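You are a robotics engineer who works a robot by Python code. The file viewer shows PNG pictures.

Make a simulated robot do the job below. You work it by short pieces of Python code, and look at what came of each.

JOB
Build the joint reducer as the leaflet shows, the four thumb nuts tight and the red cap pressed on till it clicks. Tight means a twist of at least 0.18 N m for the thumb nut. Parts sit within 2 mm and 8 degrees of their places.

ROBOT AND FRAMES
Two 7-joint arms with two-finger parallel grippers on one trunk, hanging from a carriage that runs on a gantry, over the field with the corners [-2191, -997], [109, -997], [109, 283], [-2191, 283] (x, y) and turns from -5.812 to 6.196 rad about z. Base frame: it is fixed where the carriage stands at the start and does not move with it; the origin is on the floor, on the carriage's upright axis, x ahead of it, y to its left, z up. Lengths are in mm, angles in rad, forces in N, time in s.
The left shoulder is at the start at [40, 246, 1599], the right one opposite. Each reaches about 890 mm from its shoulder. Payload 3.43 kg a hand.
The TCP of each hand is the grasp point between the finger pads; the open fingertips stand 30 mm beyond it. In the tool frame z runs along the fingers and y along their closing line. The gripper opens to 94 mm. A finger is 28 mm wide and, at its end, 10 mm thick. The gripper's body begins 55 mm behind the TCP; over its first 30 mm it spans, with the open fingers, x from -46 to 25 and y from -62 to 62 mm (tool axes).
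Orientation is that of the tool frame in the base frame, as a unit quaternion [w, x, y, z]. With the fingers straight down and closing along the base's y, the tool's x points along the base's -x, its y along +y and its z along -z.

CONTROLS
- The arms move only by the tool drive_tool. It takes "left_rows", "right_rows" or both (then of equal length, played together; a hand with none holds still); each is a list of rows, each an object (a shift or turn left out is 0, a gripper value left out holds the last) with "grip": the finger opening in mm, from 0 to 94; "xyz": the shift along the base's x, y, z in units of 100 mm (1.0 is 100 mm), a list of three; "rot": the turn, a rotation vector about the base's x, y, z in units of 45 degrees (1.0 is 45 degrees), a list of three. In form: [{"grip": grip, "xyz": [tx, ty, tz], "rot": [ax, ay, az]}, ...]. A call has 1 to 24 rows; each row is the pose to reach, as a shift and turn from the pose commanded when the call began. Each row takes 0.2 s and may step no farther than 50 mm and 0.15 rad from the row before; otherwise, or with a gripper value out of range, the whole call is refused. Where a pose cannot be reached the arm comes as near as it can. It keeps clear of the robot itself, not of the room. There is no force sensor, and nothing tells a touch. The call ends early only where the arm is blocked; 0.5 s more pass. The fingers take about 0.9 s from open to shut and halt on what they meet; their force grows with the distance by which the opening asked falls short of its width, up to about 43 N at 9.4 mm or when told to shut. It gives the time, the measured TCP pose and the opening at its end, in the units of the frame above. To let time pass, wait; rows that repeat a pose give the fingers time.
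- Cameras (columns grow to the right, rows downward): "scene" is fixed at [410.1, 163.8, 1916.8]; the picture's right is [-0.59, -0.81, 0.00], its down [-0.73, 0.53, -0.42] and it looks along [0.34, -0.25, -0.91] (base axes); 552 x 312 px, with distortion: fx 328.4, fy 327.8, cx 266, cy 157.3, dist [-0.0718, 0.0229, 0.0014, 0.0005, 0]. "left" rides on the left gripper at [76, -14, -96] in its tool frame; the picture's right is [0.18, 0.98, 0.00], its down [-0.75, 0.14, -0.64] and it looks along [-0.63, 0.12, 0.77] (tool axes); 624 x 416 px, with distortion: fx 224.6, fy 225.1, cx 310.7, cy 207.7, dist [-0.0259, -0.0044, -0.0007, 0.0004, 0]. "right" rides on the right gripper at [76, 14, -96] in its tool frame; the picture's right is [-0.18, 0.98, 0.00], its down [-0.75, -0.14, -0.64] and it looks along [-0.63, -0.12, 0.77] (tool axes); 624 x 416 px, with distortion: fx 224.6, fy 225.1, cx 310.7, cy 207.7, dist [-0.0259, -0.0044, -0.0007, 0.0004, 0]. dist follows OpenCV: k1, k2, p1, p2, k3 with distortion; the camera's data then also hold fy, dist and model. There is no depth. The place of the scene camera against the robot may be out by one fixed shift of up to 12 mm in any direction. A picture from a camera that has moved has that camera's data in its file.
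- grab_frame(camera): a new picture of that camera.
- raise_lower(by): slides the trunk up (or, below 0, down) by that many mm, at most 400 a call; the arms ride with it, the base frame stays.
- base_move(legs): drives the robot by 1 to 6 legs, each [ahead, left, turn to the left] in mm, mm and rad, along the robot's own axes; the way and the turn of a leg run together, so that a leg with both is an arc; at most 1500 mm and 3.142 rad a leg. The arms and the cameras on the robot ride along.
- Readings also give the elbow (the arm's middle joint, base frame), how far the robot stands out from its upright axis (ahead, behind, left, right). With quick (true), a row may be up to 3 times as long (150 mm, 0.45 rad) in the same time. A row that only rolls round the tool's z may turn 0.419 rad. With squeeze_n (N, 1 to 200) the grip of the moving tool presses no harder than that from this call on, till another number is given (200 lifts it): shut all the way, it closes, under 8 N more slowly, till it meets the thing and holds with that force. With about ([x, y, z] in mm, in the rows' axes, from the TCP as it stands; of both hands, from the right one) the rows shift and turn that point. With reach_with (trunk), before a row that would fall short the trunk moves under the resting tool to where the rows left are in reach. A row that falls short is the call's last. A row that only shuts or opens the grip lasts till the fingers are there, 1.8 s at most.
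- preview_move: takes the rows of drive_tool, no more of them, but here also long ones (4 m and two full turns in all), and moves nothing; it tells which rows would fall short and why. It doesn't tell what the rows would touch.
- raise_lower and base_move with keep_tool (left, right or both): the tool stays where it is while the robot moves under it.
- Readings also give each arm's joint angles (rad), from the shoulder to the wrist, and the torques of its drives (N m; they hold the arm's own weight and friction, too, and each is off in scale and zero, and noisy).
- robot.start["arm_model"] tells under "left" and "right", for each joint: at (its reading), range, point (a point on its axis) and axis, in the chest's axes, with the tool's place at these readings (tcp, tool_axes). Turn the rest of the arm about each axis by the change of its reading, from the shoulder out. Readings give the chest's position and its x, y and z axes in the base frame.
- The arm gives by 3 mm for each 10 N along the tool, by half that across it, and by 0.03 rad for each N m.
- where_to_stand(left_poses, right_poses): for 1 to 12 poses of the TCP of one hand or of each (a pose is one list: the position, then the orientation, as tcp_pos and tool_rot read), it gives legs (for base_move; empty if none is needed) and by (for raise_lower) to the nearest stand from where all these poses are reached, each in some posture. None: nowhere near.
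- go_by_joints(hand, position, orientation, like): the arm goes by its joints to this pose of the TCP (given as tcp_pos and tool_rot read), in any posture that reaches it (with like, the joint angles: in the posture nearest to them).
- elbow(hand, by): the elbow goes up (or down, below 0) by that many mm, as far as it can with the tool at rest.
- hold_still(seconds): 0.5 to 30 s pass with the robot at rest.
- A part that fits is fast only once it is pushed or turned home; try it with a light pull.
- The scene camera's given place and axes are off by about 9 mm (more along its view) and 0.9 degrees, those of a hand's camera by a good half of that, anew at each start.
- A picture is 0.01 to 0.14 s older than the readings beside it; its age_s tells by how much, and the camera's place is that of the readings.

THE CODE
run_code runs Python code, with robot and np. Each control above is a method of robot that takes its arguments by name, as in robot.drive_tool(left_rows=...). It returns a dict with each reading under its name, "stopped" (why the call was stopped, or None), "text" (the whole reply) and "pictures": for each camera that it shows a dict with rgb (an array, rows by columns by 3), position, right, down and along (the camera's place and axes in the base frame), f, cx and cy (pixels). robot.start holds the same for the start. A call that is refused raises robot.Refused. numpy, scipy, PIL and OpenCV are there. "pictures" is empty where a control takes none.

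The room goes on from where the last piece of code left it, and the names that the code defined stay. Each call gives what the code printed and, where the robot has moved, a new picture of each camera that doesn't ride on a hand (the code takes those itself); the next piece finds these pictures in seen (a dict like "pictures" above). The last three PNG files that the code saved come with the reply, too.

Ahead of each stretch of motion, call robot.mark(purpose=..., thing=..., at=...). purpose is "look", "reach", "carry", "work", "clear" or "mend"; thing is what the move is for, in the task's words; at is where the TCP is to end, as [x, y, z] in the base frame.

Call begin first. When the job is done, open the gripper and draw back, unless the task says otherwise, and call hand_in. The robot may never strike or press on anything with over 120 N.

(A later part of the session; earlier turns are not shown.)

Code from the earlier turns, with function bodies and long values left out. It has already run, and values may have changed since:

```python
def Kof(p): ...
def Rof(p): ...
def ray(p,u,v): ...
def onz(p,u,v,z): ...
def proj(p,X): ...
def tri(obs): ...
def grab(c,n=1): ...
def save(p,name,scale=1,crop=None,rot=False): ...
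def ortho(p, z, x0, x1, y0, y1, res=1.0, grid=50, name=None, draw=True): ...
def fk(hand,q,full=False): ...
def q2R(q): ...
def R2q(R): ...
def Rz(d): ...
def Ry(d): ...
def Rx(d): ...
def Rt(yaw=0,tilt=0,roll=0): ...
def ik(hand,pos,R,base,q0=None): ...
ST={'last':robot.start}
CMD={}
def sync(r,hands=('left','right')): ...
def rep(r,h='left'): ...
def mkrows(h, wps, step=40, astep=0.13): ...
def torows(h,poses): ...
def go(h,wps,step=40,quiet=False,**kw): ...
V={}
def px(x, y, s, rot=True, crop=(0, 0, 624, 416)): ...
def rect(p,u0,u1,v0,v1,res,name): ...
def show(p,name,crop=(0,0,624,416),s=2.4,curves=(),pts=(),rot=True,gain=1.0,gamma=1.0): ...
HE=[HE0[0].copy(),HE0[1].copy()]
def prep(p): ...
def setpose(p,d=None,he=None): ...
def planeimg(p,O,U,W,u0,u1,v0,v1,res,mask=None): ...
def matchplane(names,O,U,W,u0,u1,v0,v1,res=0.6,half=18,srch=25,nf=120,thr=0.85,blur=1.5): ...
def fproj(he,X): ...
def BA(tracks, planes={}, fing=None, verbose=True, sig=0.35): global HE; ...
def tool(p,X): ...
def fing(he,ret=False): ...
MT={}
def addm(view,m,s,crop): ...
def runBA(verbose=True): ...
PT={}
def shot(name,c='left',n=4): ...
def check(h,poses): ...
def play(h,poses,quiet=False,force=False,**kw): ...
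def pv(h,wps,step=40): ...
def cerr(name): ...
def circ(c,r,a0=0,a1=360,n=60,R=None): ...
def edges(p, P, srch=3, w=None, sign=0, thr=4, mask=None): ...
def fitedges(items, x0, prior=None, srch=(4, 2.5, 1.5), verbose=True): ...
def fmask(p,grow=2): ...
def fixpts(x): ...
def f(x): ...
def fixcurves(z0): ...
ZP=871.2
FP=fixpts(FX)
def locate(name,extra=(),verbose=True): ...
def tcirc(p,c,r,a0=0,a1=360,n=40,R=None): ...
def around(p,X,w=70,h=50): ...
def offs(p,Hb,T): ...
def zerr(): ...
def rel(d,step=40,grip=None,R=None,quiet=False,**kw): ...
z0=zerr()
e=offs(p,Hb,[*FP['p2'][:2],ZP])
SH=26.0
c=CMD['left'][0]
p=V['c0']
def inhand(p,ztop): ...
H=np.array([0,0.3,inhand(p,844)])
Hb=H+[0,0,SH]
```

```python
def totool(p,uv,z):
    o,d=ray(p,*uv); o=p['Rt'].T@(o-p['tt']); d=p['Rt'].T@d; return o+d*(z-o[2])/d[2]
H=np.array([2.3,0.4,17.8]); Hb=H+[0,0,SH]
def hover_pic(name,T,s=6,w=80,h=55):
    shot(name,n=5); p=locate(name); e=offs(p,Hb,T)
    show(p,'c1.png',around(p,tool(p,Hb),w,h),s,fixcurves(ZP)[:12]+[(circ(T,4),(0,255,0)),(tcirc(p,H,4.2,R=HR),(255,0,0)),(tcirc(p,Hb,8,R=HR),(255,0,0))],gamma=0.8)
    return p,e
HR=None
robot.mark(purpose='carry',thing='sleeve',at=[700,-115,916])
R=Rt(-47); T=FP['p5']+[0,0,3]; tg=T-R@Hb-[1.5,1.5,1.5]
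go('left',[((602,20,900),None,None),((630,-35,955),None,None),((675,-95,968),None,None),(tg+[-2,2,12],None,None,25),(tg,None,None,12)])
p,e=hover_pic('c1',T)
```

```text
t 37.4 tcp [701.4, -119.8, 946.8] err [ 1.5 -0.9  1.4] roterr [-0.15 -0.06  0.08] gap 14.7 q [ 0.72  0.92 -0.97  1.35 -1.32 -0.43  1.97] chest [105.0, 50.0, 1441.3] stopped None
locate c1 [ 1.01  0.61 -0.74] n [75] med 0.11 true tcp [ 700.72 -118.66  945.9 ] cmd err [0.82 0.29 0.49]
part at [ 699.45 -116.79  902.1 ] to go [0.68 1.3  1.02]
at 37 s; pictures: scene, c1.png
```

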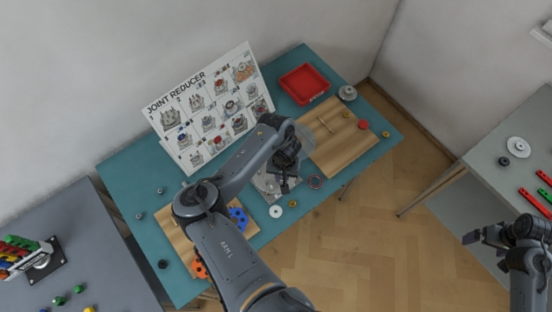

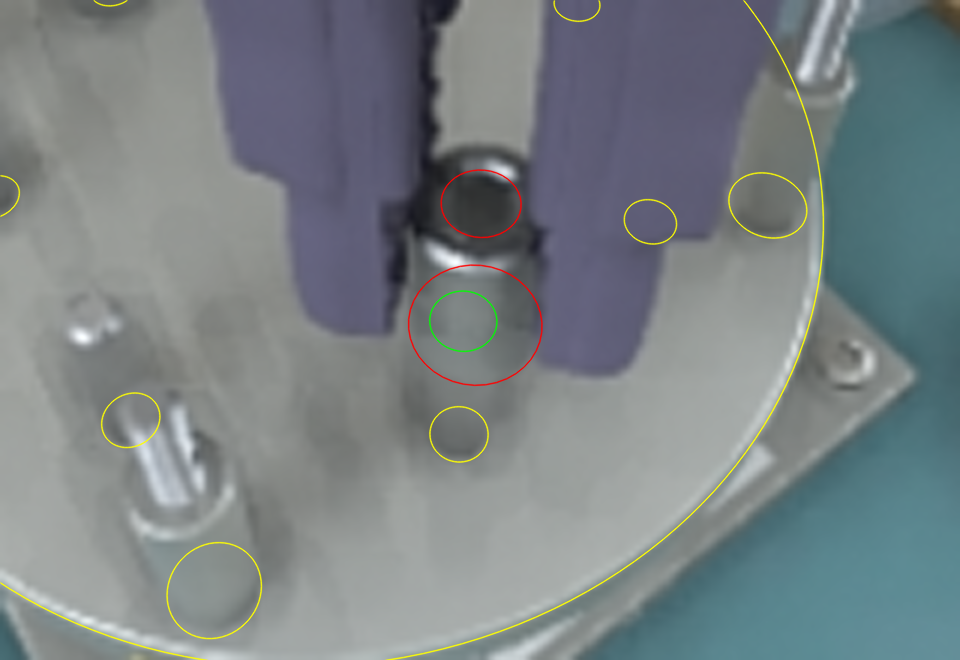

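```python
def insert(p,e,zseat,first=11,lim=3.2):
    zb=tool(p,Hb)[2]; z0=zerr(); c=CMD['left'][0].copy()
    go('left',[(c+[e[0],e[1],min(e[2],0)*0.5],None,None),(c+[e[0],e[1],-first],None,None,5)],quiet=True)
    print('after entry dz',round(zerr()-z0,1))
    if zerr()-z0>lim: rep(ST['last']); return False
    go('left',[(c+[e[0],e[1],zseat-zb],None,None,11)])
    print('at seat dz',round(zerr()-z0,1)); return True
ok=insert(p,e,ZP+0.3)
shot('c2',n=4); p=locate('c2'); e=offs(p,Hb,[*FP['p5'][:2],ZP])
show(p,'c1.png',around(p,tool(p,[0,0,40]),60,45),6,[(circ(FP['p5'],2.2),(0,255,0)),(tcirc(p,H,4.2),(255,0,0)),(tcirc(p,Hb,8),(255,0,0))],gamma=0.8)
```

```text
after entry dz -1.0
t 39.3 tcp [701.0, -118.7, 915.9] err [ 0.4 -1.   1.1] roterr [-0.11  0.05  0.08] gap 14.7 q [ 0.69  0.89 -0.99  1.27 -1.25 -0.43  1.9 ] chest [105.1, 50.1, 1441.5] stopped None
at seat dz -0.3
locate c2 [ 0.91  0.4  -1.26] n [59] med 0.09 true tcp [ 701.62 -117.43  915.06] cmd err [1.03 0.22 0.24]
part at [ 700.32 -115.54  871.26] to go [-0.19  0.05 -0.06]
at 39 s; pictures: scene, c1.png
```

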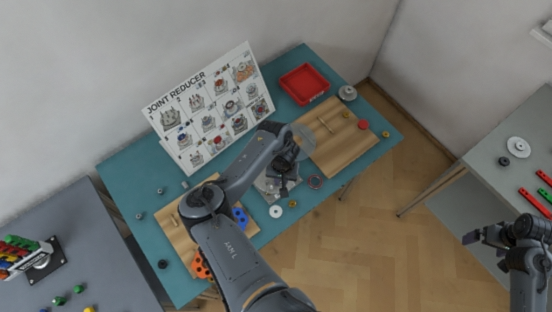

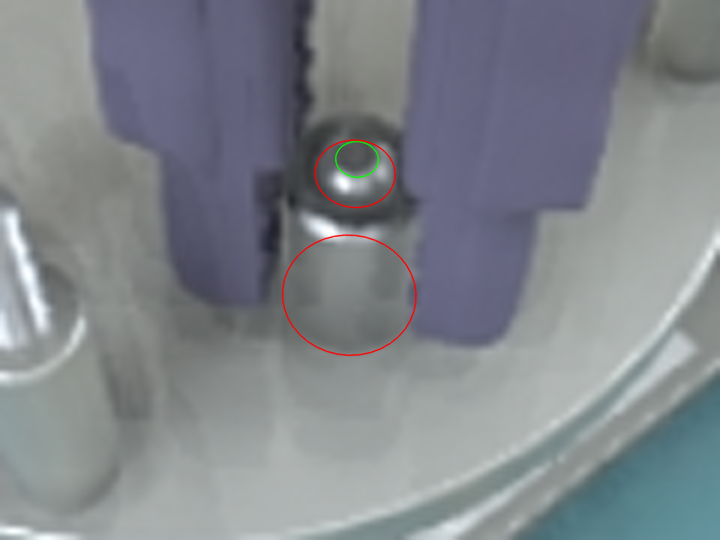

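```python
def release(g=25,up=52):
    c=CMD['left'][0]; robot.mark(purpose='clear',thing='sleeve',at=[float(a) for a in c+[0,0,up]])
    go('left',[(c,None,g),(c+[0,0,up],None,None,26)],quiet=True)
release()
robot.mark(purpose='reach',thing='sleeve',at=[730,200,869])
go('left',[((705,-70,972),Rt(-50),32),((725,150,950),Rt(-60),34,48),((729,199,905),Rt(-62),34,35)])
shot('d0',n=6); p=V['d0']; show(p,'c1.png',gamma=0.8,pts=[PT['slC']])
```

```text
t 43.1 tcp [730.5, 196.2, 907.1] err [ 1.5 -2.8  2.1] roterr [-0.1   0.06  0.15] gap 34.2 q [ 0.29  1.56 -1.29  1.59 -0.57 -0.02  1.5 ] chest [105.0, 49.9, 1441.8] stopped None
at 43 s; pictures: scene, c1.png
```

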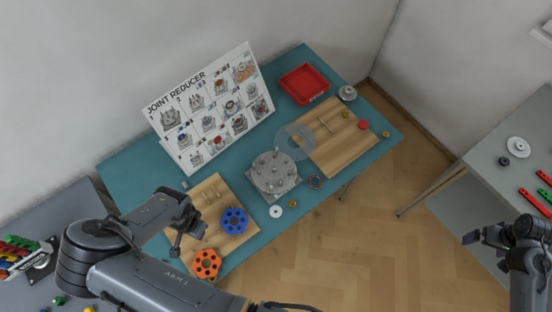

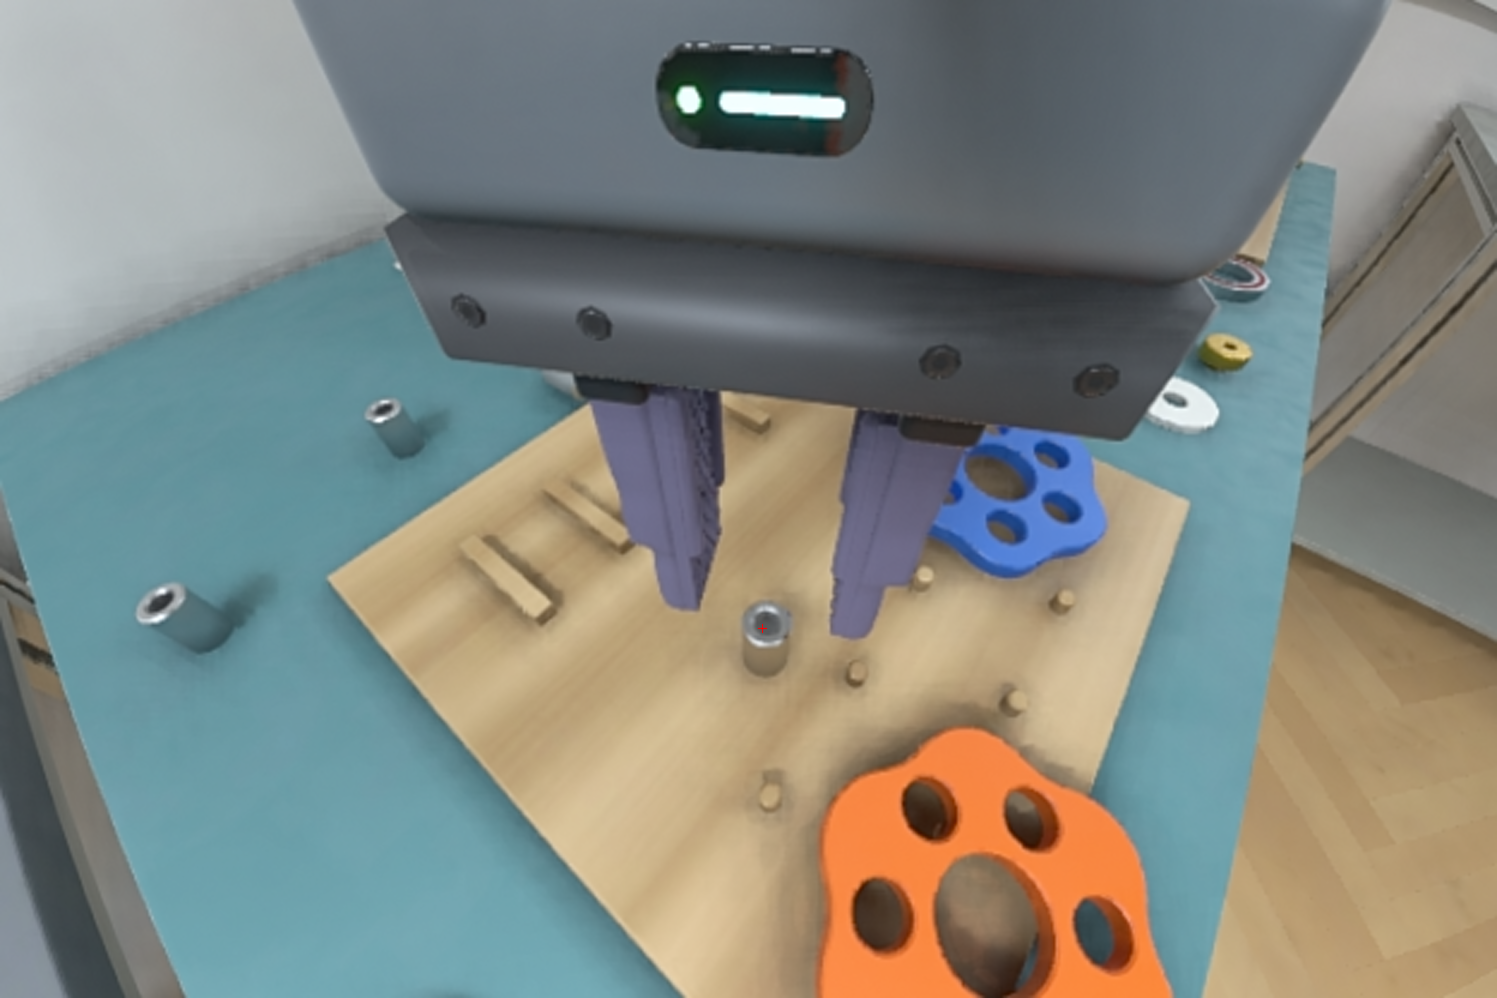

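```python
full=(0,0,624,416)
addm('d0',{'slC':(766,621),'slD':(162,603),'slE':(384,411),'nutA':(1229,346),'wash':(1175,399),'bA':(327,579),'bB':(1189,501)},2.4,full)
addm('a5',{'bA':(207,432)},2.4,full); addm('b0',{'bA':(23,626),'bC':(522,553)},2.4,full); addm('b1',{'bB':(1299,879),'bC':(436,706)},2.4,full)
addm('a0',{'bB':(246,771),'bC':(153,533)},2,full)
runBA(False)
for k in ['slC','slD','slE','bA','bB','bC','nutA','wash']: print(k,np.round(PT[k],1),{v:np.round(proj(V[v],PT[k])-uv,1).tolist() for v,uv in MT[k].items()})
print(np.round(HE[0],2),np.round(V['d0']['d'][:3],2),cerr('d0'))
show(V['d0'],'c1.png',(120,0,310,130),6,gamma=0.6)
show(V['c0'],'c2.png',(520,0,624,140),6,gamma=0.6)
show(V['L0'],'c3.png',(280,165,350,235),12,gamma=0.6)
```

```text
slC [730.4 198.5 853.2] {'a5': [0.0, 0.0], 'L0': [-0.3, 0.2], 'd0': [0.0, -0.1]}
slD [901.9 324.8 845.1] {'a5': [-0.0, -0.4], 'd0': [0.1, 0.1]}
slE [937.  222.7 844.8] {'a5': [0.4, -0.0], 'b0': [0.0, 0.4], 'a1': [-0.1, -0.4], 'd0': [0.0, 0.0]}
bA [884.3 283.1 827.3] {'d0': [0.1, 0.1], 'a5': [-0.0, -0.1], 'b0': [-0.0, -0.1]}
bB [626.2  23.3 827.7] {'d0': [0.0, -0.0], 'b1': [0.1, 0.1], 'a0': [2.3, -0.3]}
bC [884.9  23.  825.1] {'b0': [-0.4, -0.2], 'b1': [0.0, -0.1], 'a0': [0.7, 0.3]}
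nutA [ 632.8 -116.2  833.3] {'b1': [0.1, 0.1], 'a0': [0.0, 0.1], 'b2': [-0.0, -0.2], 'd0': [-0.2, 0.1]}
wash [645.8 -56.1 823.8] {'b1': [-0.0, 0.1], 'a0': [0.3, -0.1], 'b2': [0.1, 0.1], 'd0': [-0.1, -0.7]}
[  80.18   -9.25 -101.53] [-0.45  0.7   0.37] [ 0.79126153 -1.41256774  2.0343765 ]
at 43 s; pictures: c1.png, c2.png, c3.png
```

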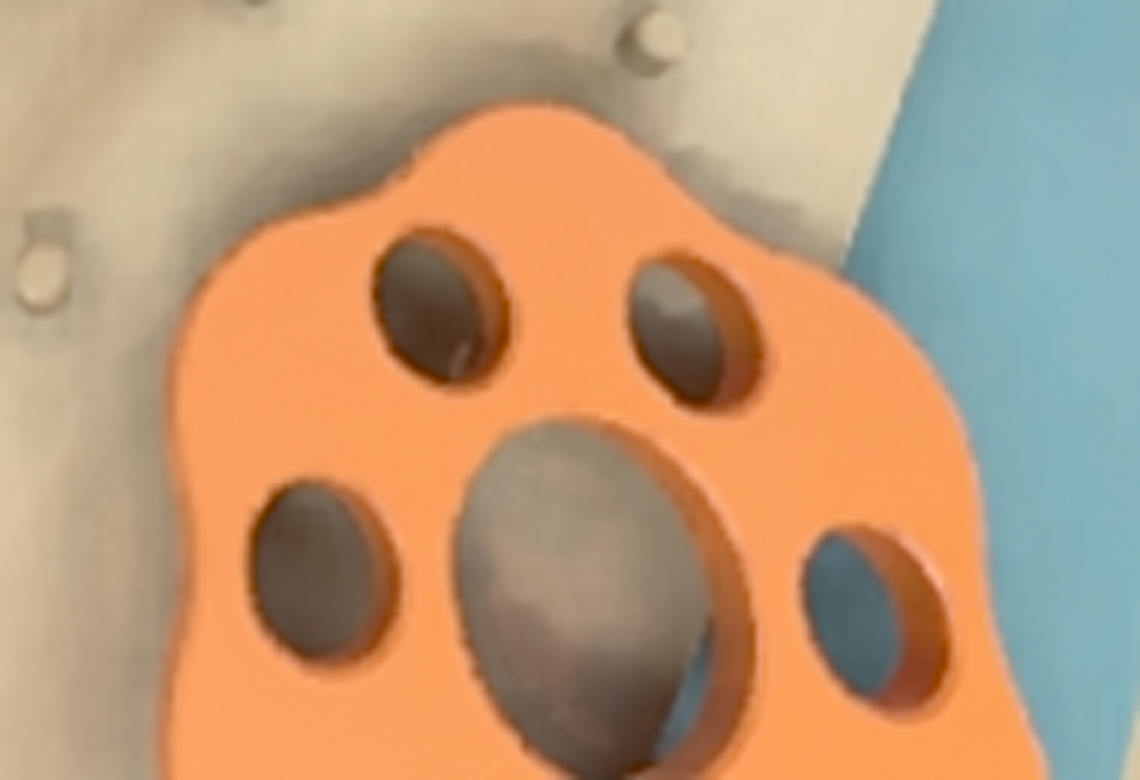

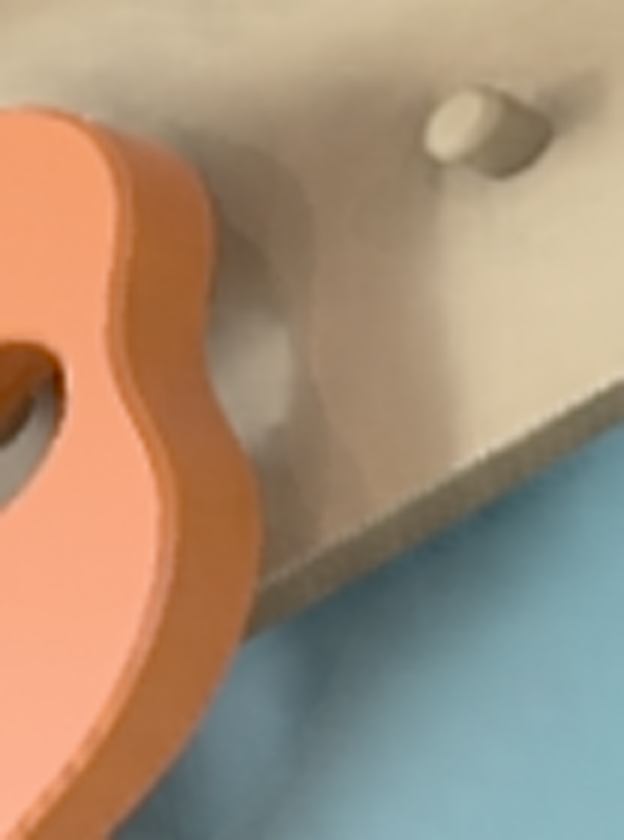

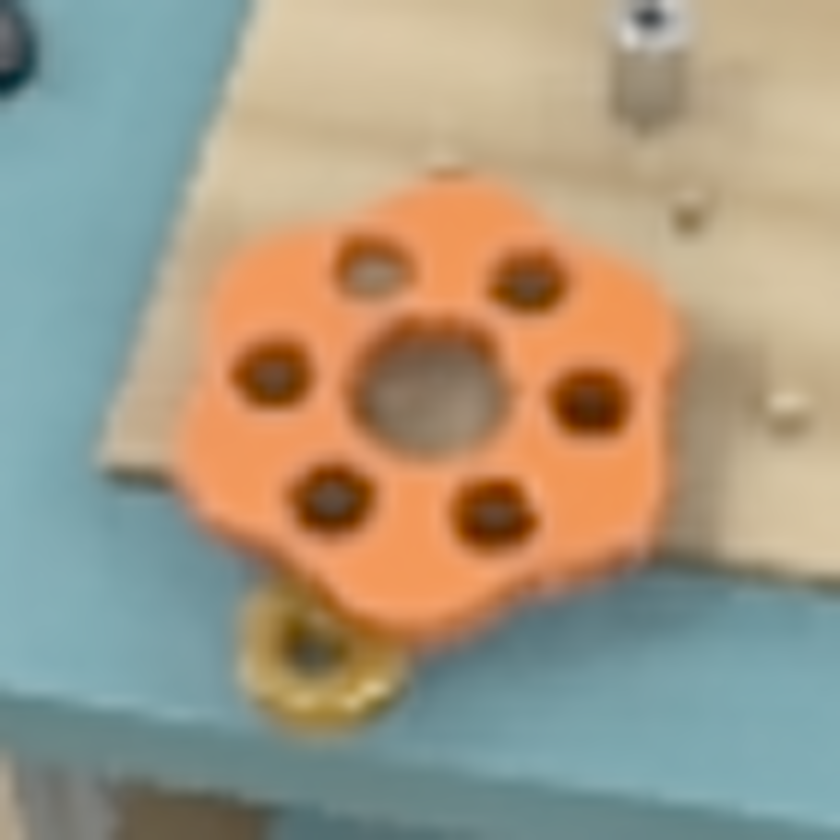

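```python
def grip_sleeve(view,top,hx,name,R=None):
    R=CMD['left'][1] if R is None else R
    tg=np.array(top,float)-R@np.array([hx,0.3,18])-cerr(view)*[0.7,0.7,0.7]
    go('left',[(tg,R,None,18),(None,None,0)])
    p=shot(name,n=4); z=inhand(p,top[2]); print('top z in tool',round(z,2),'predicted',np.round(p['Rt'].T@(np.array(top)-p['tt']),2)); return p,z
def show_hand(p,H,name='c2.png'):
    show(p,name,around(p,tool(p,[0,0,30]),45,32),8,[(tcirc(p,H,4.2),(255,0,0)),(tcirc(p,H+[0,0,SH],8),(255,0,0))],gamma=0.8)
robot.mark(purpose='reach',thing='sleeve',at=[729,201,871])
p,z=grip_sleeve('d0',PT['slC'],-3,'d1')
H=np.array([(p['Rt'].T@(PT['slC']-p['tt']))[0],0.35,z]); Hb=H+[0,0,SH]; show_hand(p,H)
robot.mark(purpose='carry',thing='sleeve',at=[791,-157,916])
R=Rt(-62); T=FP['p1']+[0,0,3.5]; tg=T-R@Hb-[1,0.3,0.3]
c=CMD['left'][0]
go('left',[(c+[0,-5,40],None,None),((745,100,965),None,None,48),((775,-90,976),None,None,48),(tg+[-4,10,22],None,None,35),(tg,None,None,13)])
p,e=hover_pic('d2',T)
```

```text
t 44.5 tcp [728.8, 201.7, 872.2] err [ 0.6 -0.3  2.4] roterr [ 0.    0.   -0.01] gap 14.4 q [ 0.27  1.48 -1.3   1.49 -0.54 -0.02  1.48] chest [105.0, 50.0, 1441.7] stopped None
top z in tool 19.01 predicted [-3.41 -0.66 19.01]
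t 47.7 tcp [791.0, -158.1, 948.0] err [ 1.8 -0.8 -0.3] roterr [ 0.06  0.1  -0.01] gap 14.3 q [ 1.    0.72 -1.14  0.73 -1.27 -0.29  1.36] chest [104.7, 49.9, 1441.8] stopped None
locate d2 [ 1.13  0.69 -0.13] n [106] med 0.15 true tcp [ 792.45 -156.62  947.72] cmd err [ 3.21  0.65 -0.61]
part at [ 794.23 -159.35  902.69] to go [-2.08 -0.46  0.92]
at 48 s; pictures: scene, c2.png, c1.png
```

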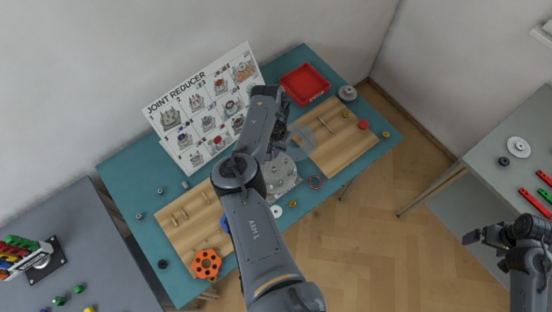

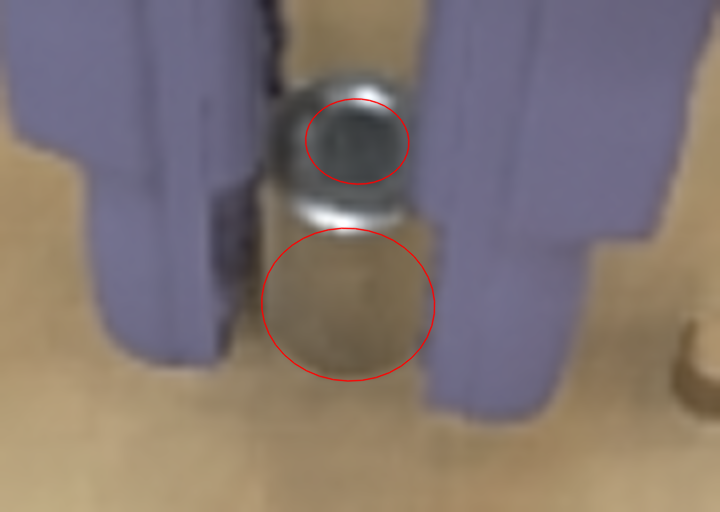

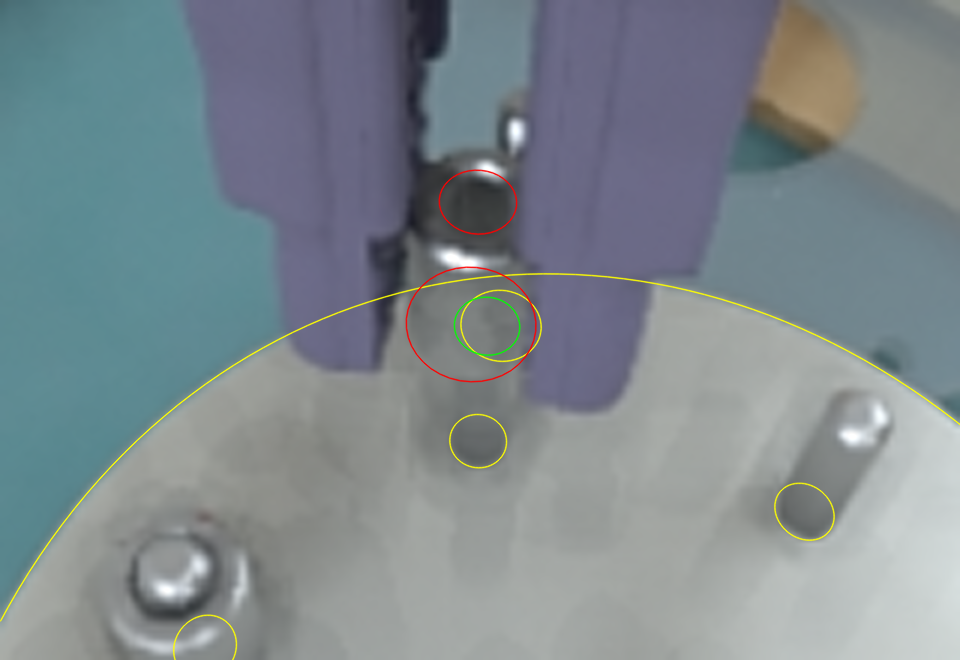

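```python
ok=insert(p,e,ZP+0.5)
shot('d3',n=3); p=locate('d3'); e=offs(p,Hb,[*FP['p1'][:2],ZP])
show(p,'c2.png',around(p,tool(p,[0,0,40]),50,36),5,[(circ(FP['p1'],2.2),(0,255,0)),(tcirc(p,H,4.2),(255,0,0))],gamma=0.8)
if ok and abs(e[2])<3:
    release(23,56)
    robot.mark(purpose='reach',thing='sleeve',at=[902,325,863])
    go('left',[((800,-90,985),Rt(-64),32,45),((900,322,975),Rt(-80),34,48)])
    r=robot.raise_lower(by=-70); sync(r); rep(r)
    shot('e0',n=6); p=V['e0']; show(p,'c1.png',gamma=0.8,pts=[PT['slD'],PT['slE']])
```

```text
after entry dz 0.3
t 49.6 tcp [787.9, -157.4, 918.2] err [0.7 0.3 0.9] roterr [ 0.26 -0.02  0.15] gap 14.3 q [ 0.97  0.67 -1.16  0.64 -1.2  -0.28  1.31] chest [105.4, 50.4, 1441.9] stopped None
at seat dz 1.2
locate d3 [ 1.32  0.52 -1.02] n [106] med 0.14 true tcp [ 789.46 -156.73  918.14] cmd err [2.29 1.   0.81]
part at [ 791.37 -159.37  873.12] to go [ 0.79 -0.44 -1.92]
t 53.7 tcp [904.2, 321.2, 977.5] err [ 4.2 -0.8  2.5] roterr [-0.09  0.07 -0.18] gap 34.0 q [ 0.52  1.39 -1.24  0.63 -0.97  0.44  0.52] chest [105.0, 49.8, 1442.1] stopped None
t 55.1 tcp [904.3, 320.0, 908.4] err [0. 0. 0.] roterr [0. 0. 0.] gap 34.0 q [ 0.56  1.4  -1.3   0.65 -0.96  0.45  0.55] chest [105.5, 49.6, 1370.9] stopped None
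at 55 s; pictures: scene, c2.png, c1.png
```

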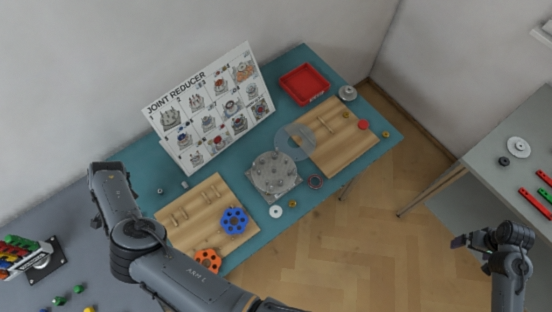

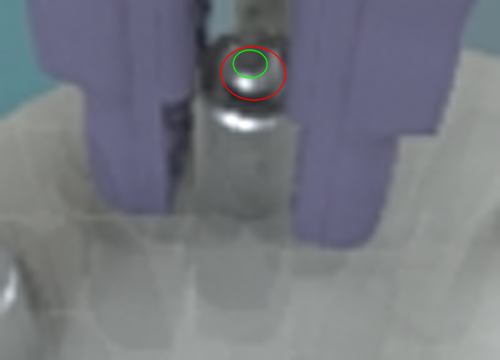

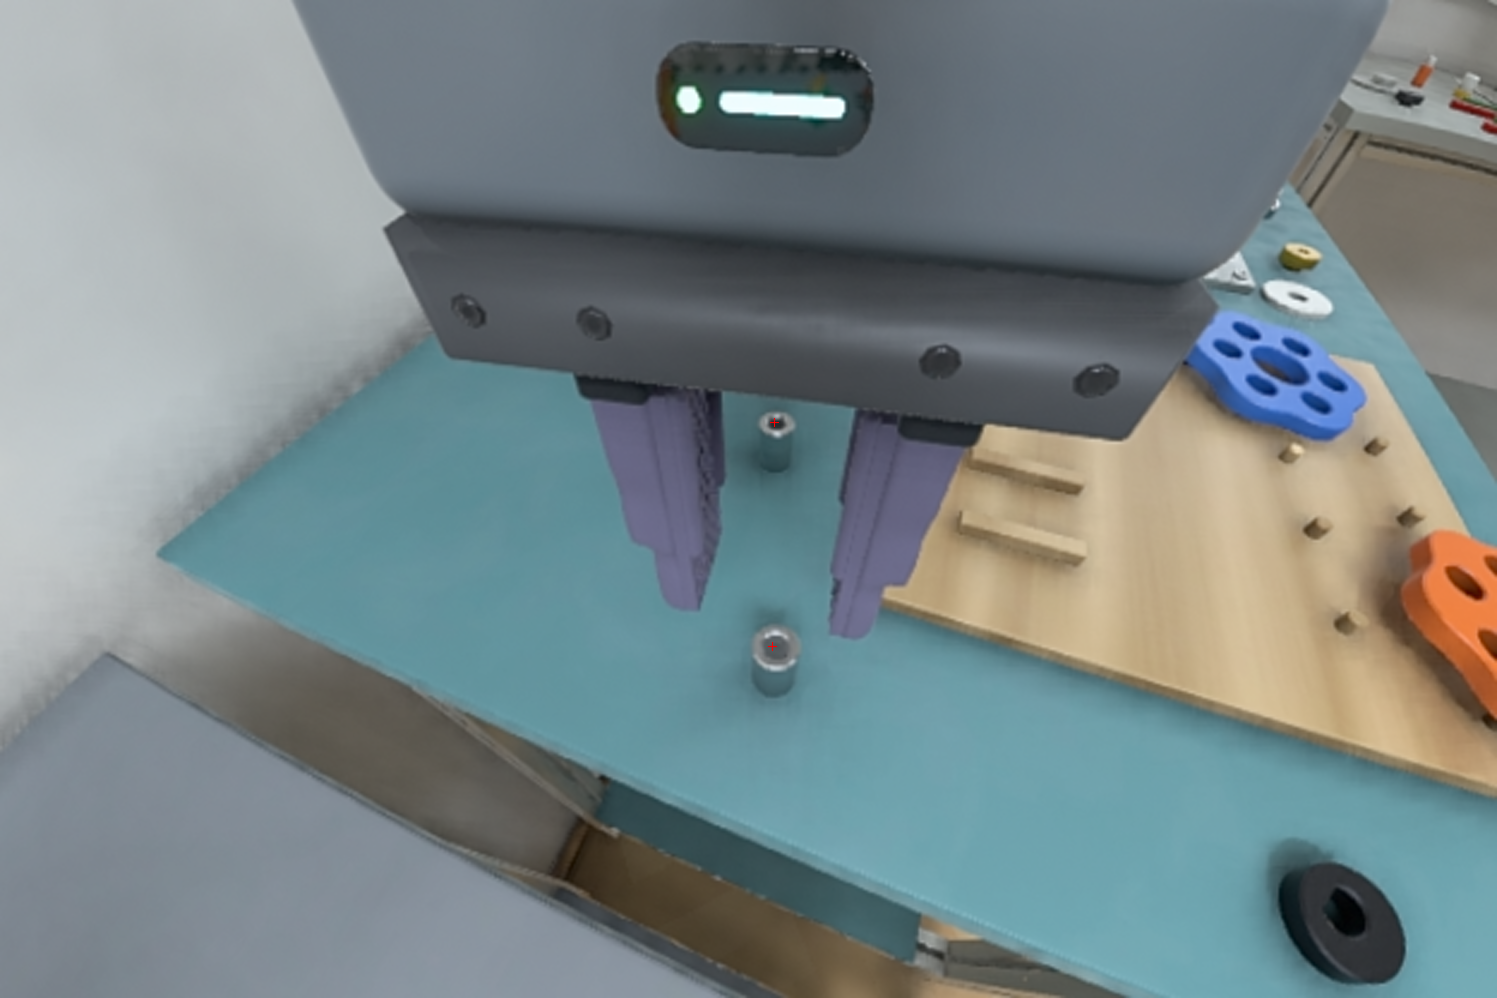

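```python
top=onz(p,*px(776,648,2.4),844.5); print(top)
robot.mark(purpose='reach',thing='sleeve',at=[float(a) for a in top+[0,3,18]])
p,z=grip_sleeve('e0',top,-3,'e1')
H=np.array([(p['Rt'].T@(top-p['tt']))[0],0.4,z]); Hb=H+[0,0,SH]; show_hand(p,H)
robot.mark(purpose='carry',thing='sleeve',at=[711,-157,916])
R=Rt(-118); T=FP['p6']+[0,0,3.5]; tg=T-R@Hb-[0.5,0,0.3]
c=CMD['left'][0]
go('left',[(c+[-5,-8,45],None,None,45),((790,50,970),Rt(-105),None,48),((735,-100,976),Rt(-116),None,48),(tg+[5,10,22],R,None,35),(tg,None,None,13)])
p,e=hover_pic('e2',T)
```

```text
[900.54732278 324.60201187 844.5       ]
t 57.0 tcp [901.2, 326.3, 860.6] err [ 1.5 -0.6 -1.8] roterr [-0.09  0.07  0.09] gap 14.7 q [ 0.57  1.22 -1.43  0.39 -0.88  0.58  0.53] chest [105.3, 49.6, 1370.9] stopped None
top z in tool 16.7 predicted [-2.37  0.29 16.7 ]
t 60.9 tcp [710.9, -156.6, 943.4] err [ 0.4  0.9 -2.6] roterr [-0.41  0.02  0.16] gap 14.7 q [ 1.19  0.95 -1.51  1.39 -1.28 -0.17  0.93] chest [104.7, 50.2, 1373.4] stopped None
locate e2 [ 1.31  0.69 -0.15] n [108] med 0.05 true tcp [ 711.62 -155.65  943.01] cmd err [ 1.12  1.88 -3.01]
part at [ 710.83 -158.21  900.33] to go [-0.58 -1.6   3.29]
at 61 s; pictures: scene, c2.png, c1.png
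```

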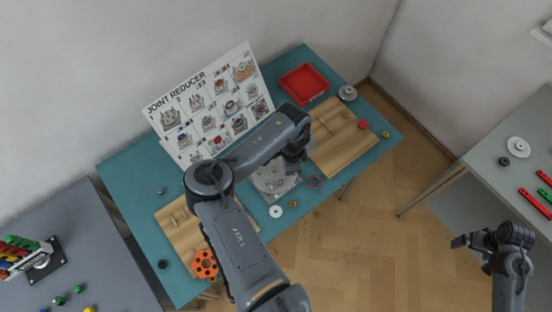

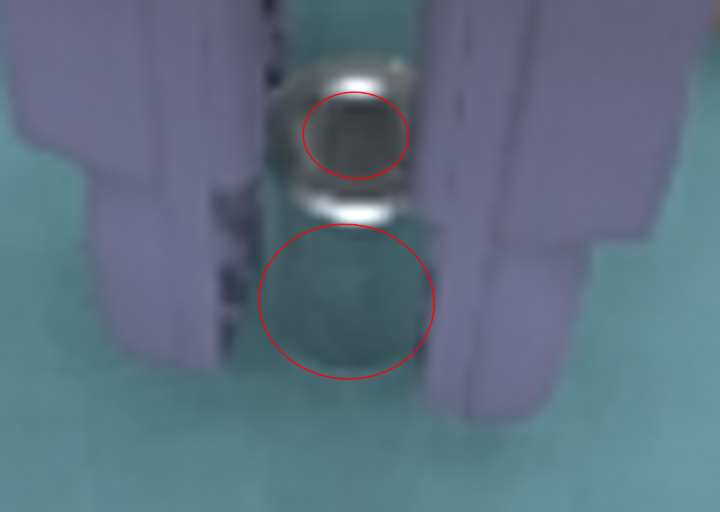

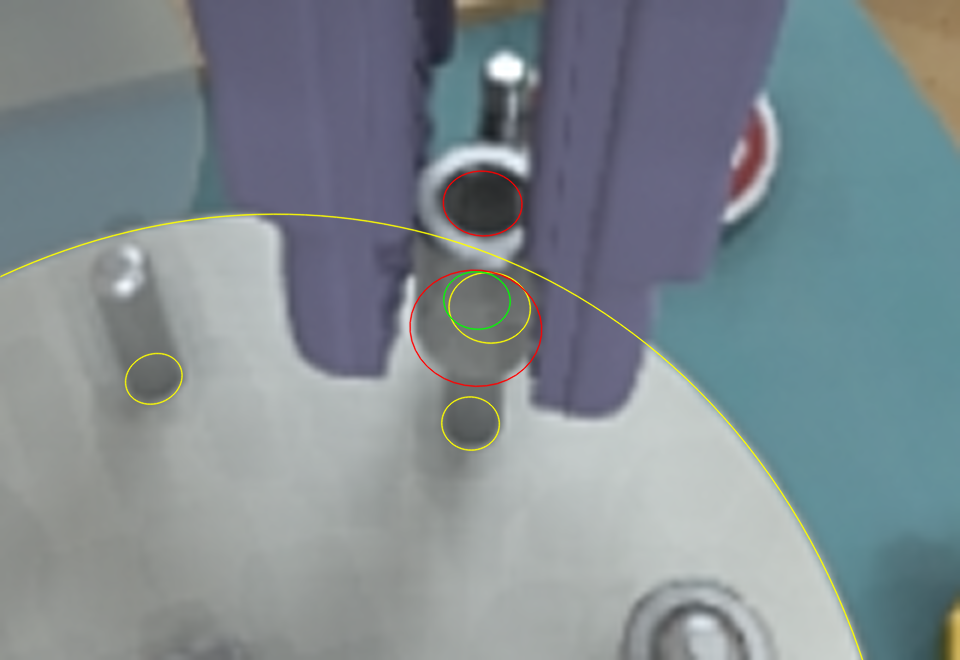

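```python
e[:2]+=(p['Rt']@[0.2,0,0])[:2]
ok=insert(p,e,ZP+0.3,first=9)
shot('e3',n=3); p=locate('e3'); e=offs(p,Hb,[*FP['p6'][:2],ZP])
show(p,'c2.png',around(p,tool(p,[0,0,40]),50,36),5,[(circ(FP['p6'],2.2),(0,255,0)),(tcirc(p,H,4.2),(255,0,0))],gamma=0.8)
if ok and abs(e[2])<3:
    release(23,58)
    robot.mark(purpose='reach',thing='sleeve',at=[937,223,863])
    go('left',[((735,-100,980),Rt(-108),32,45),((890,150,960),Rt(-70),34,48),((934,222,900),Rt(-52),34,35)])
    shot('f0',n=10); p=V['f0']; show(p,'c1.png',gamma=0.8,pts=[PT['slE'],[804,-104,838]])
```

```text
after entry dz 1.3
t 62.5 tcp [709.7, -157.3, 917.8] err [-0.3  1.7  0.6] roterr [-0.31  0.08  0.16] gap 14.7 q [ 1.15  0.92 -1.52  1.33 -1.23 -0.17  0.89] chest [104.4, 50.3, 1373.4] stopped None
at seat dz 3.2
locate e3 [ 1.26  0.42 -0.04] n [105] med 0.08 true tcp [ 711.86 -156.06  917.23] cmd err [1.84 2.89 0.04]
part at [ 711.01 -158.57  874.54] to go [-0.77 -1.24 -3.34]
at 63 s; pictures: scene, c2.png
```

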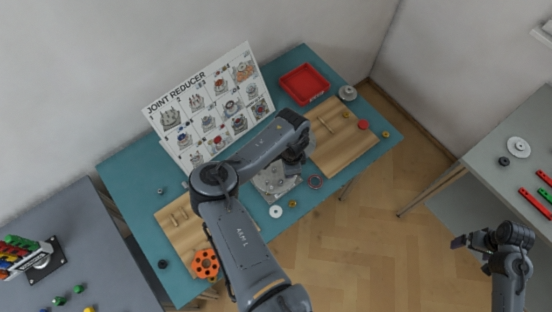

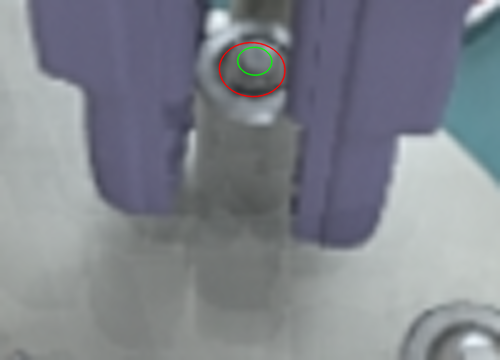

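```python
rel([0,0,-2.5])
release(23,60)
robot.mark(purpose='reach',thing='sleeve',at=[937,223,863])
go('left',[((735,-100,980),Rt(-108),32,45),((890,150,960),Rt(-70),34,48),((934,222,900),Rt(-52),34,35)])
shot('f0',n=10); p=V['f0']; show(p,'c1.png',gamma=0.8,pts=[PT['slE'],[804,-104,838]])
```

```text
t 62.9 tcp [709.8, -157.4, 917.8] err [-0.2  1.6  3.1] roterr [-0.18  0.29  0.26] gap 14.7 q [ 1.15  0.92 -1.52  1.33 -1.23 -0.17  0.89] chest [104.6, 50.5, 1373.5] stopped None
t 67.7 tcp [932.3, 221.9, 901.5] err [-1.7 -0.1  1.5] roterr [ 0.1  -0.05  0.05] gap 34.7 q [ 1.    1.19 -1.76  0.48 -1.    0.5   1.13] chest [104.5, 49.7, 1368.4] stopped None
at 68 s; pictures: scene, c1.png
```

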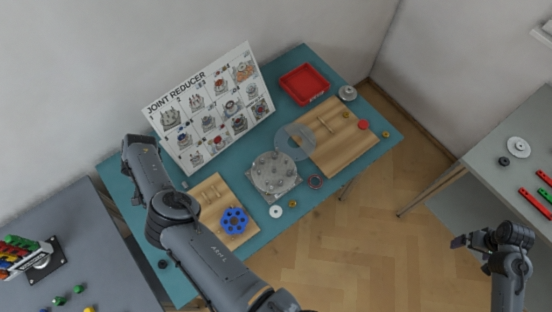

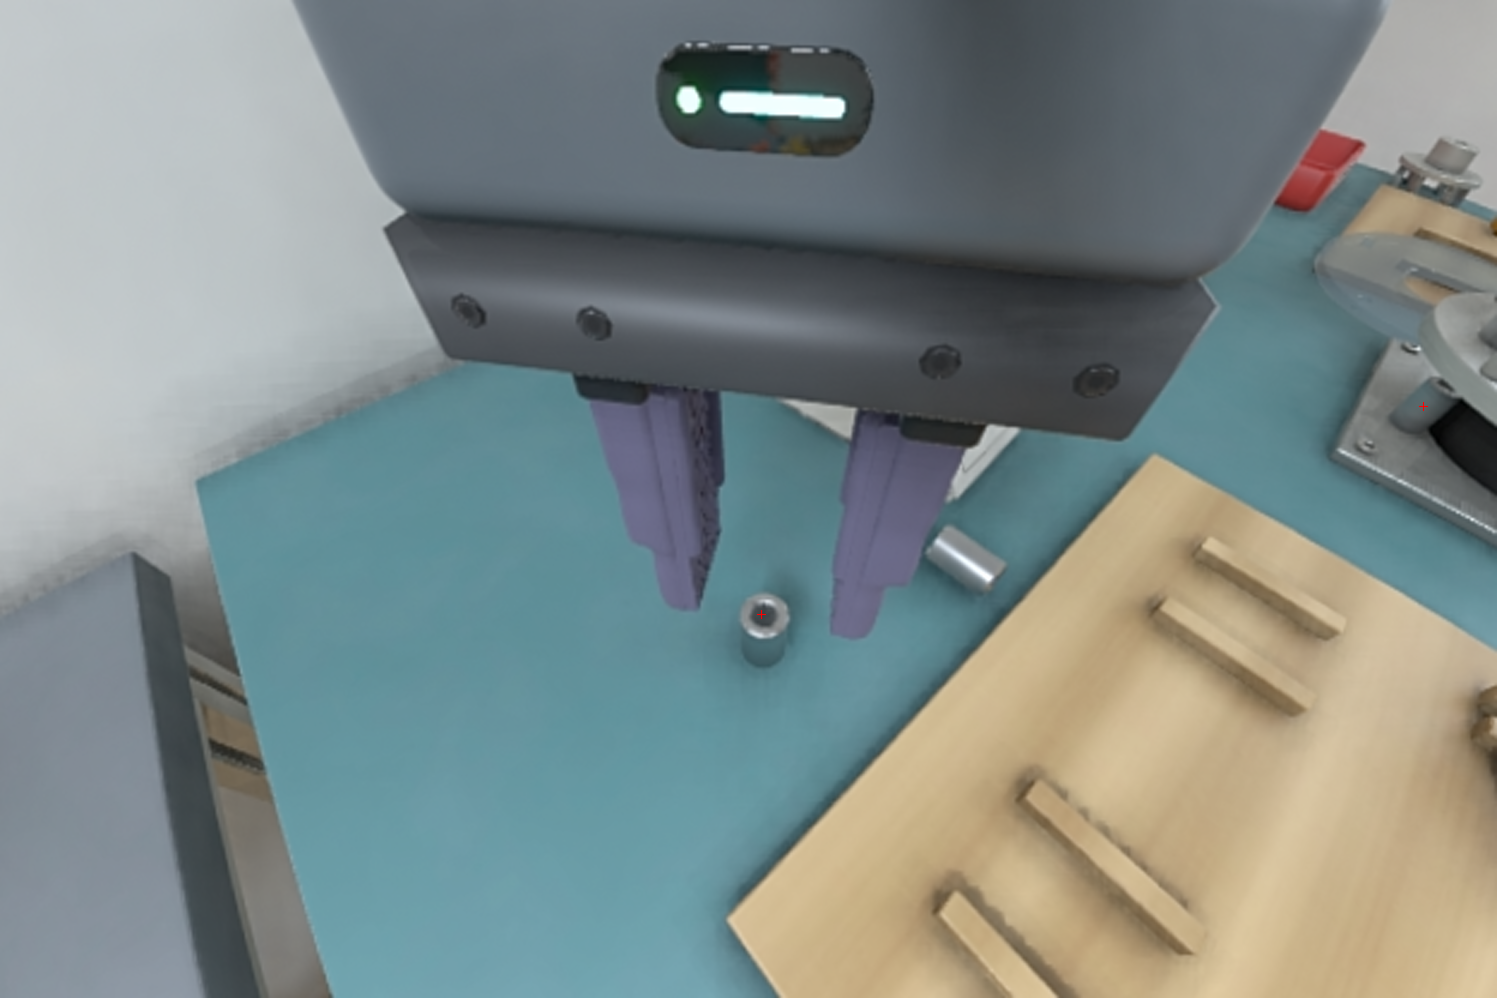

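```python
top=onz(p,*px(764.5,615,2.4),844.0); print(top)
robot.mark(purpose='reach',thing='sleeve',at=[float(a) for a in top+[0,1,18]])
p,z=grip_sleeve('f0',top,-1,'f1')
show(p,'c3.png',(0,180,110,380),5,gamma=0.8,curves=[circ([804,-104,825],8),circ([804,-104,851],8)])
H=np.array([(p['Rt'].T@(top-p['tt']))[0],0.4,z]); Hb=H+[0,0,SH]; show_hand(p,H)
robot.mark(purpose='carry',thing='sleeve',at=[773,-80,916])
R=Rt(-18); T=FP['p3']+[0,0,5]; tg=T-R@Hb-[1,1,0]
c=CMD['left'][0]
go('left',[(c+[-8,-3,42],None,None,45),((830,50,955),Rt(-32),None,48),(tg+[2,30,22],R,None,45),(tg+[0,4,10],R,None,30),(tg,None,None,13)])
p,e=hover_pic('f2',T)
```

```text
[936.4269507  221.66248719 844.        ]
t 69.4 tcp [935.4, 223.4, 863.0] err [-1.2  1.7  2.1] roterr [-0.15 -0.31 -0.05] gap 14.6 q [ 0.89  1.02 -2.    0.25 -0.74  0.78  1.34] chest [104.9, 50.6, 1371.4] stopped None
top z in tool 18.42 predicted [-2.03 -0.61 18.43]
t 72.0 tcp [771.9, -79.4, 949.1] err [ 1.   1.3 -0.4] roterr [-0.13 -0.1  -0.19] gap 14.6 q [ 1.14  1.12 -1.45  1.36 -1.27 -0.12  2.47] chest [105.0, 51.2, 1370.6] stopped None
locate f2 [ 0.58  0.83 -0.11] n [106] med 0.09 true tcp [771.97 -79.16 948.99] cmd err [ 1.09  1.55 -0.55]
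part at [774.06 -79.52 904.57] to go [-0.13 -0.44  0.55]
at 72 s; pictures: scene, c3.png, c2.png, c1.png
```

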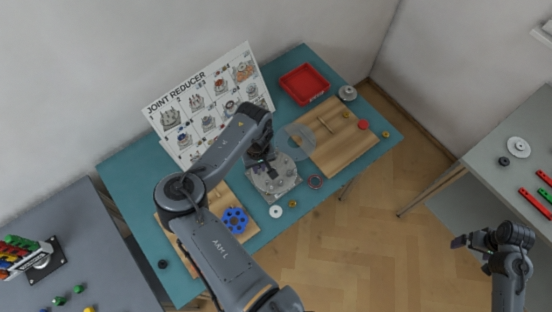

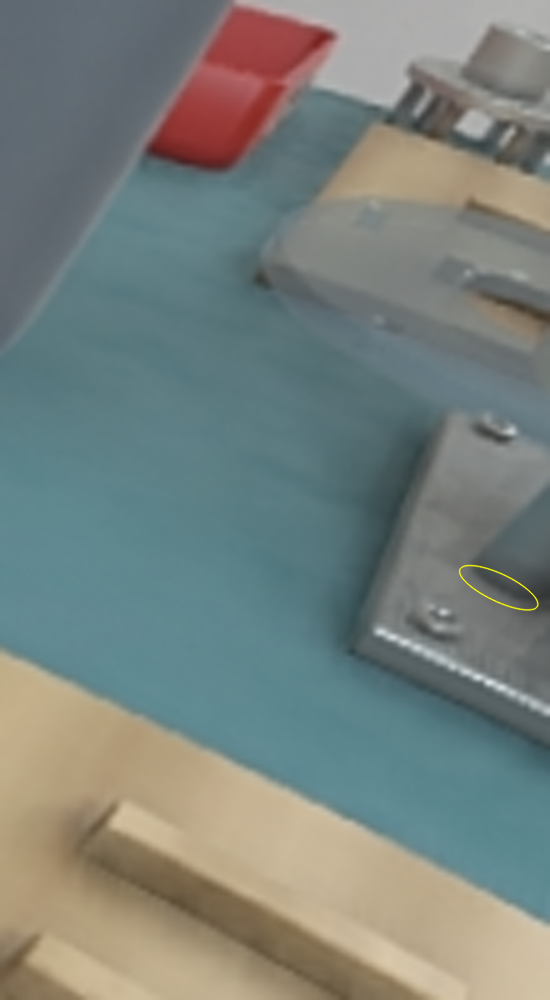

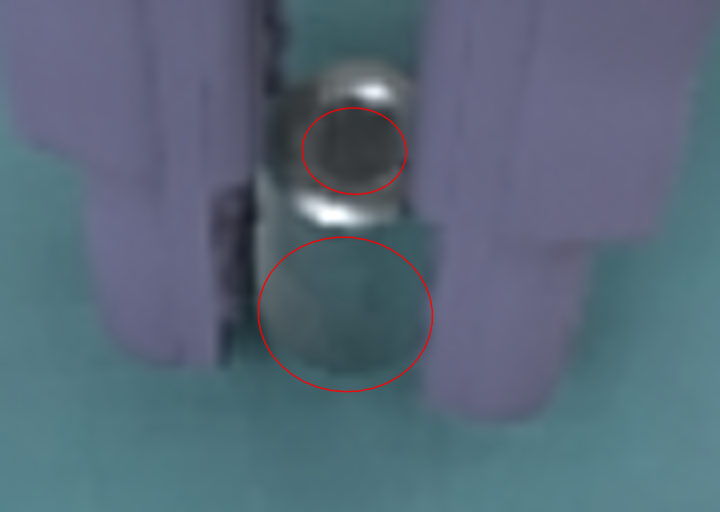

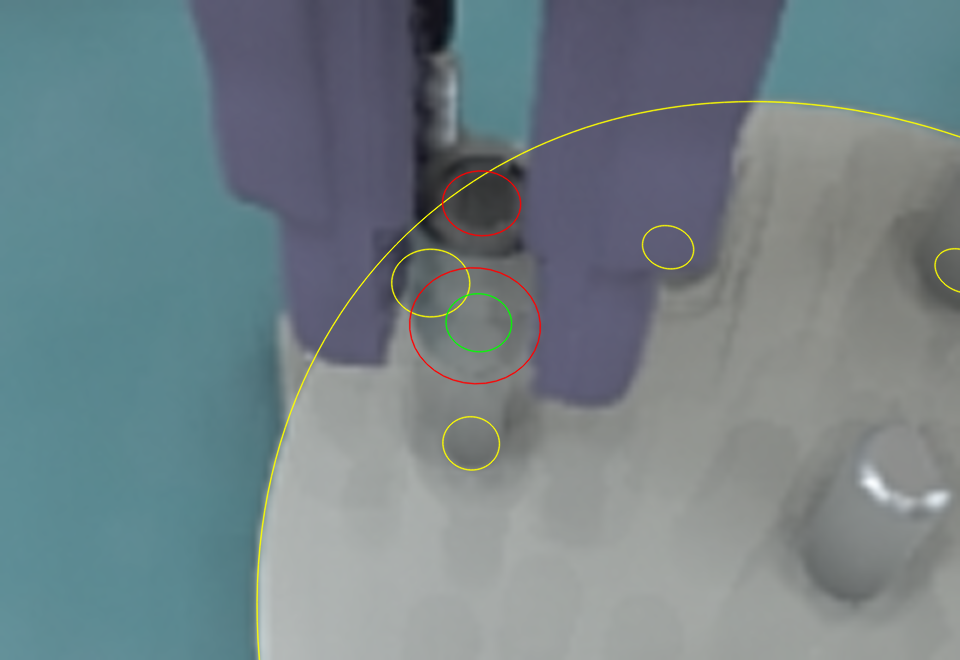

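```python
H=H+[-0.3,0,0.8]; Hb=H+[0,0,SH]; e=offs(p,Hb,T)
ok=insert(p,e,ZP+0.5,first=12)
shot('f3',n=3); p=locate('f3'); e=offs(p,Hb,[*FP['p3'][:2],ZP])
show(p,'c1.png',around(p,tool(p,[0,0,40]),50,36),5,[(circ(FP['p3'],2.2),(0,255,0)),(tcirc(p,H,4.2),(255,0,0))],gamma=0.8)
def cyl(c,ax,r,L,n=40):
    ax=np.array(ax,float);ax/=np.linalg.norm(ax); u=np.cross(ax,[0,0,1.]) if abs(ax[2])<.9 else np.cross(ax,[1.,0,0]); u/=np.linalg.norm(u); R=np.c_[u,np.cross(ax,u),ax]
    return [circ(np.array(c)+s*L/2*ax,r,n=n,R=R) for s in(-1,1)]
cL=[912,147,826]
ims=[show(V[k],None,around(V[k],cL,30,22),8,cyl(cL,[1,0,0],8,26),gamma=0.8) for k in ('f0','f1','a5','b0')]
save(np.vstack([np.hstack(ims[:2]),np.hstack(ims[2:])]),'c2.png')
print([around(V[k],cL,30,22) for k in ('f0','f1','a5','b0')])
```

```text
part at [774.34 -79.61 903.77] to go [-0.42 -0.34  1.35]
after entry dz -2.0
t 73.7 tcp [770.2, -80.5, 917.5] err [-0.3  0.5  0. ] roterr [0.36 0.06 0.17] gap 14.6 q [ 1.09  1.08 -1.46  1.3  -1.21 -0.13  2.44] chest [104.8, 51.0, 1370.7] stopped None
at seat dz 0.5
locate f3 [0.37 0.84 0.27] n [105] med 0.08 true tcp [770.63 -79.52 917.89] cmd err [0.16 1.53 0.42]
part at [772.9  -79.59 872.66] to go [ 1.02 -0.36 -1.46]
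[(198, 157, 258, 201), (181, 182, 241, 226), (423, 214, 483, 258), (468, 165, 528, 209)]
at 74 s; pictures: scene, c1.png, c2.png
```

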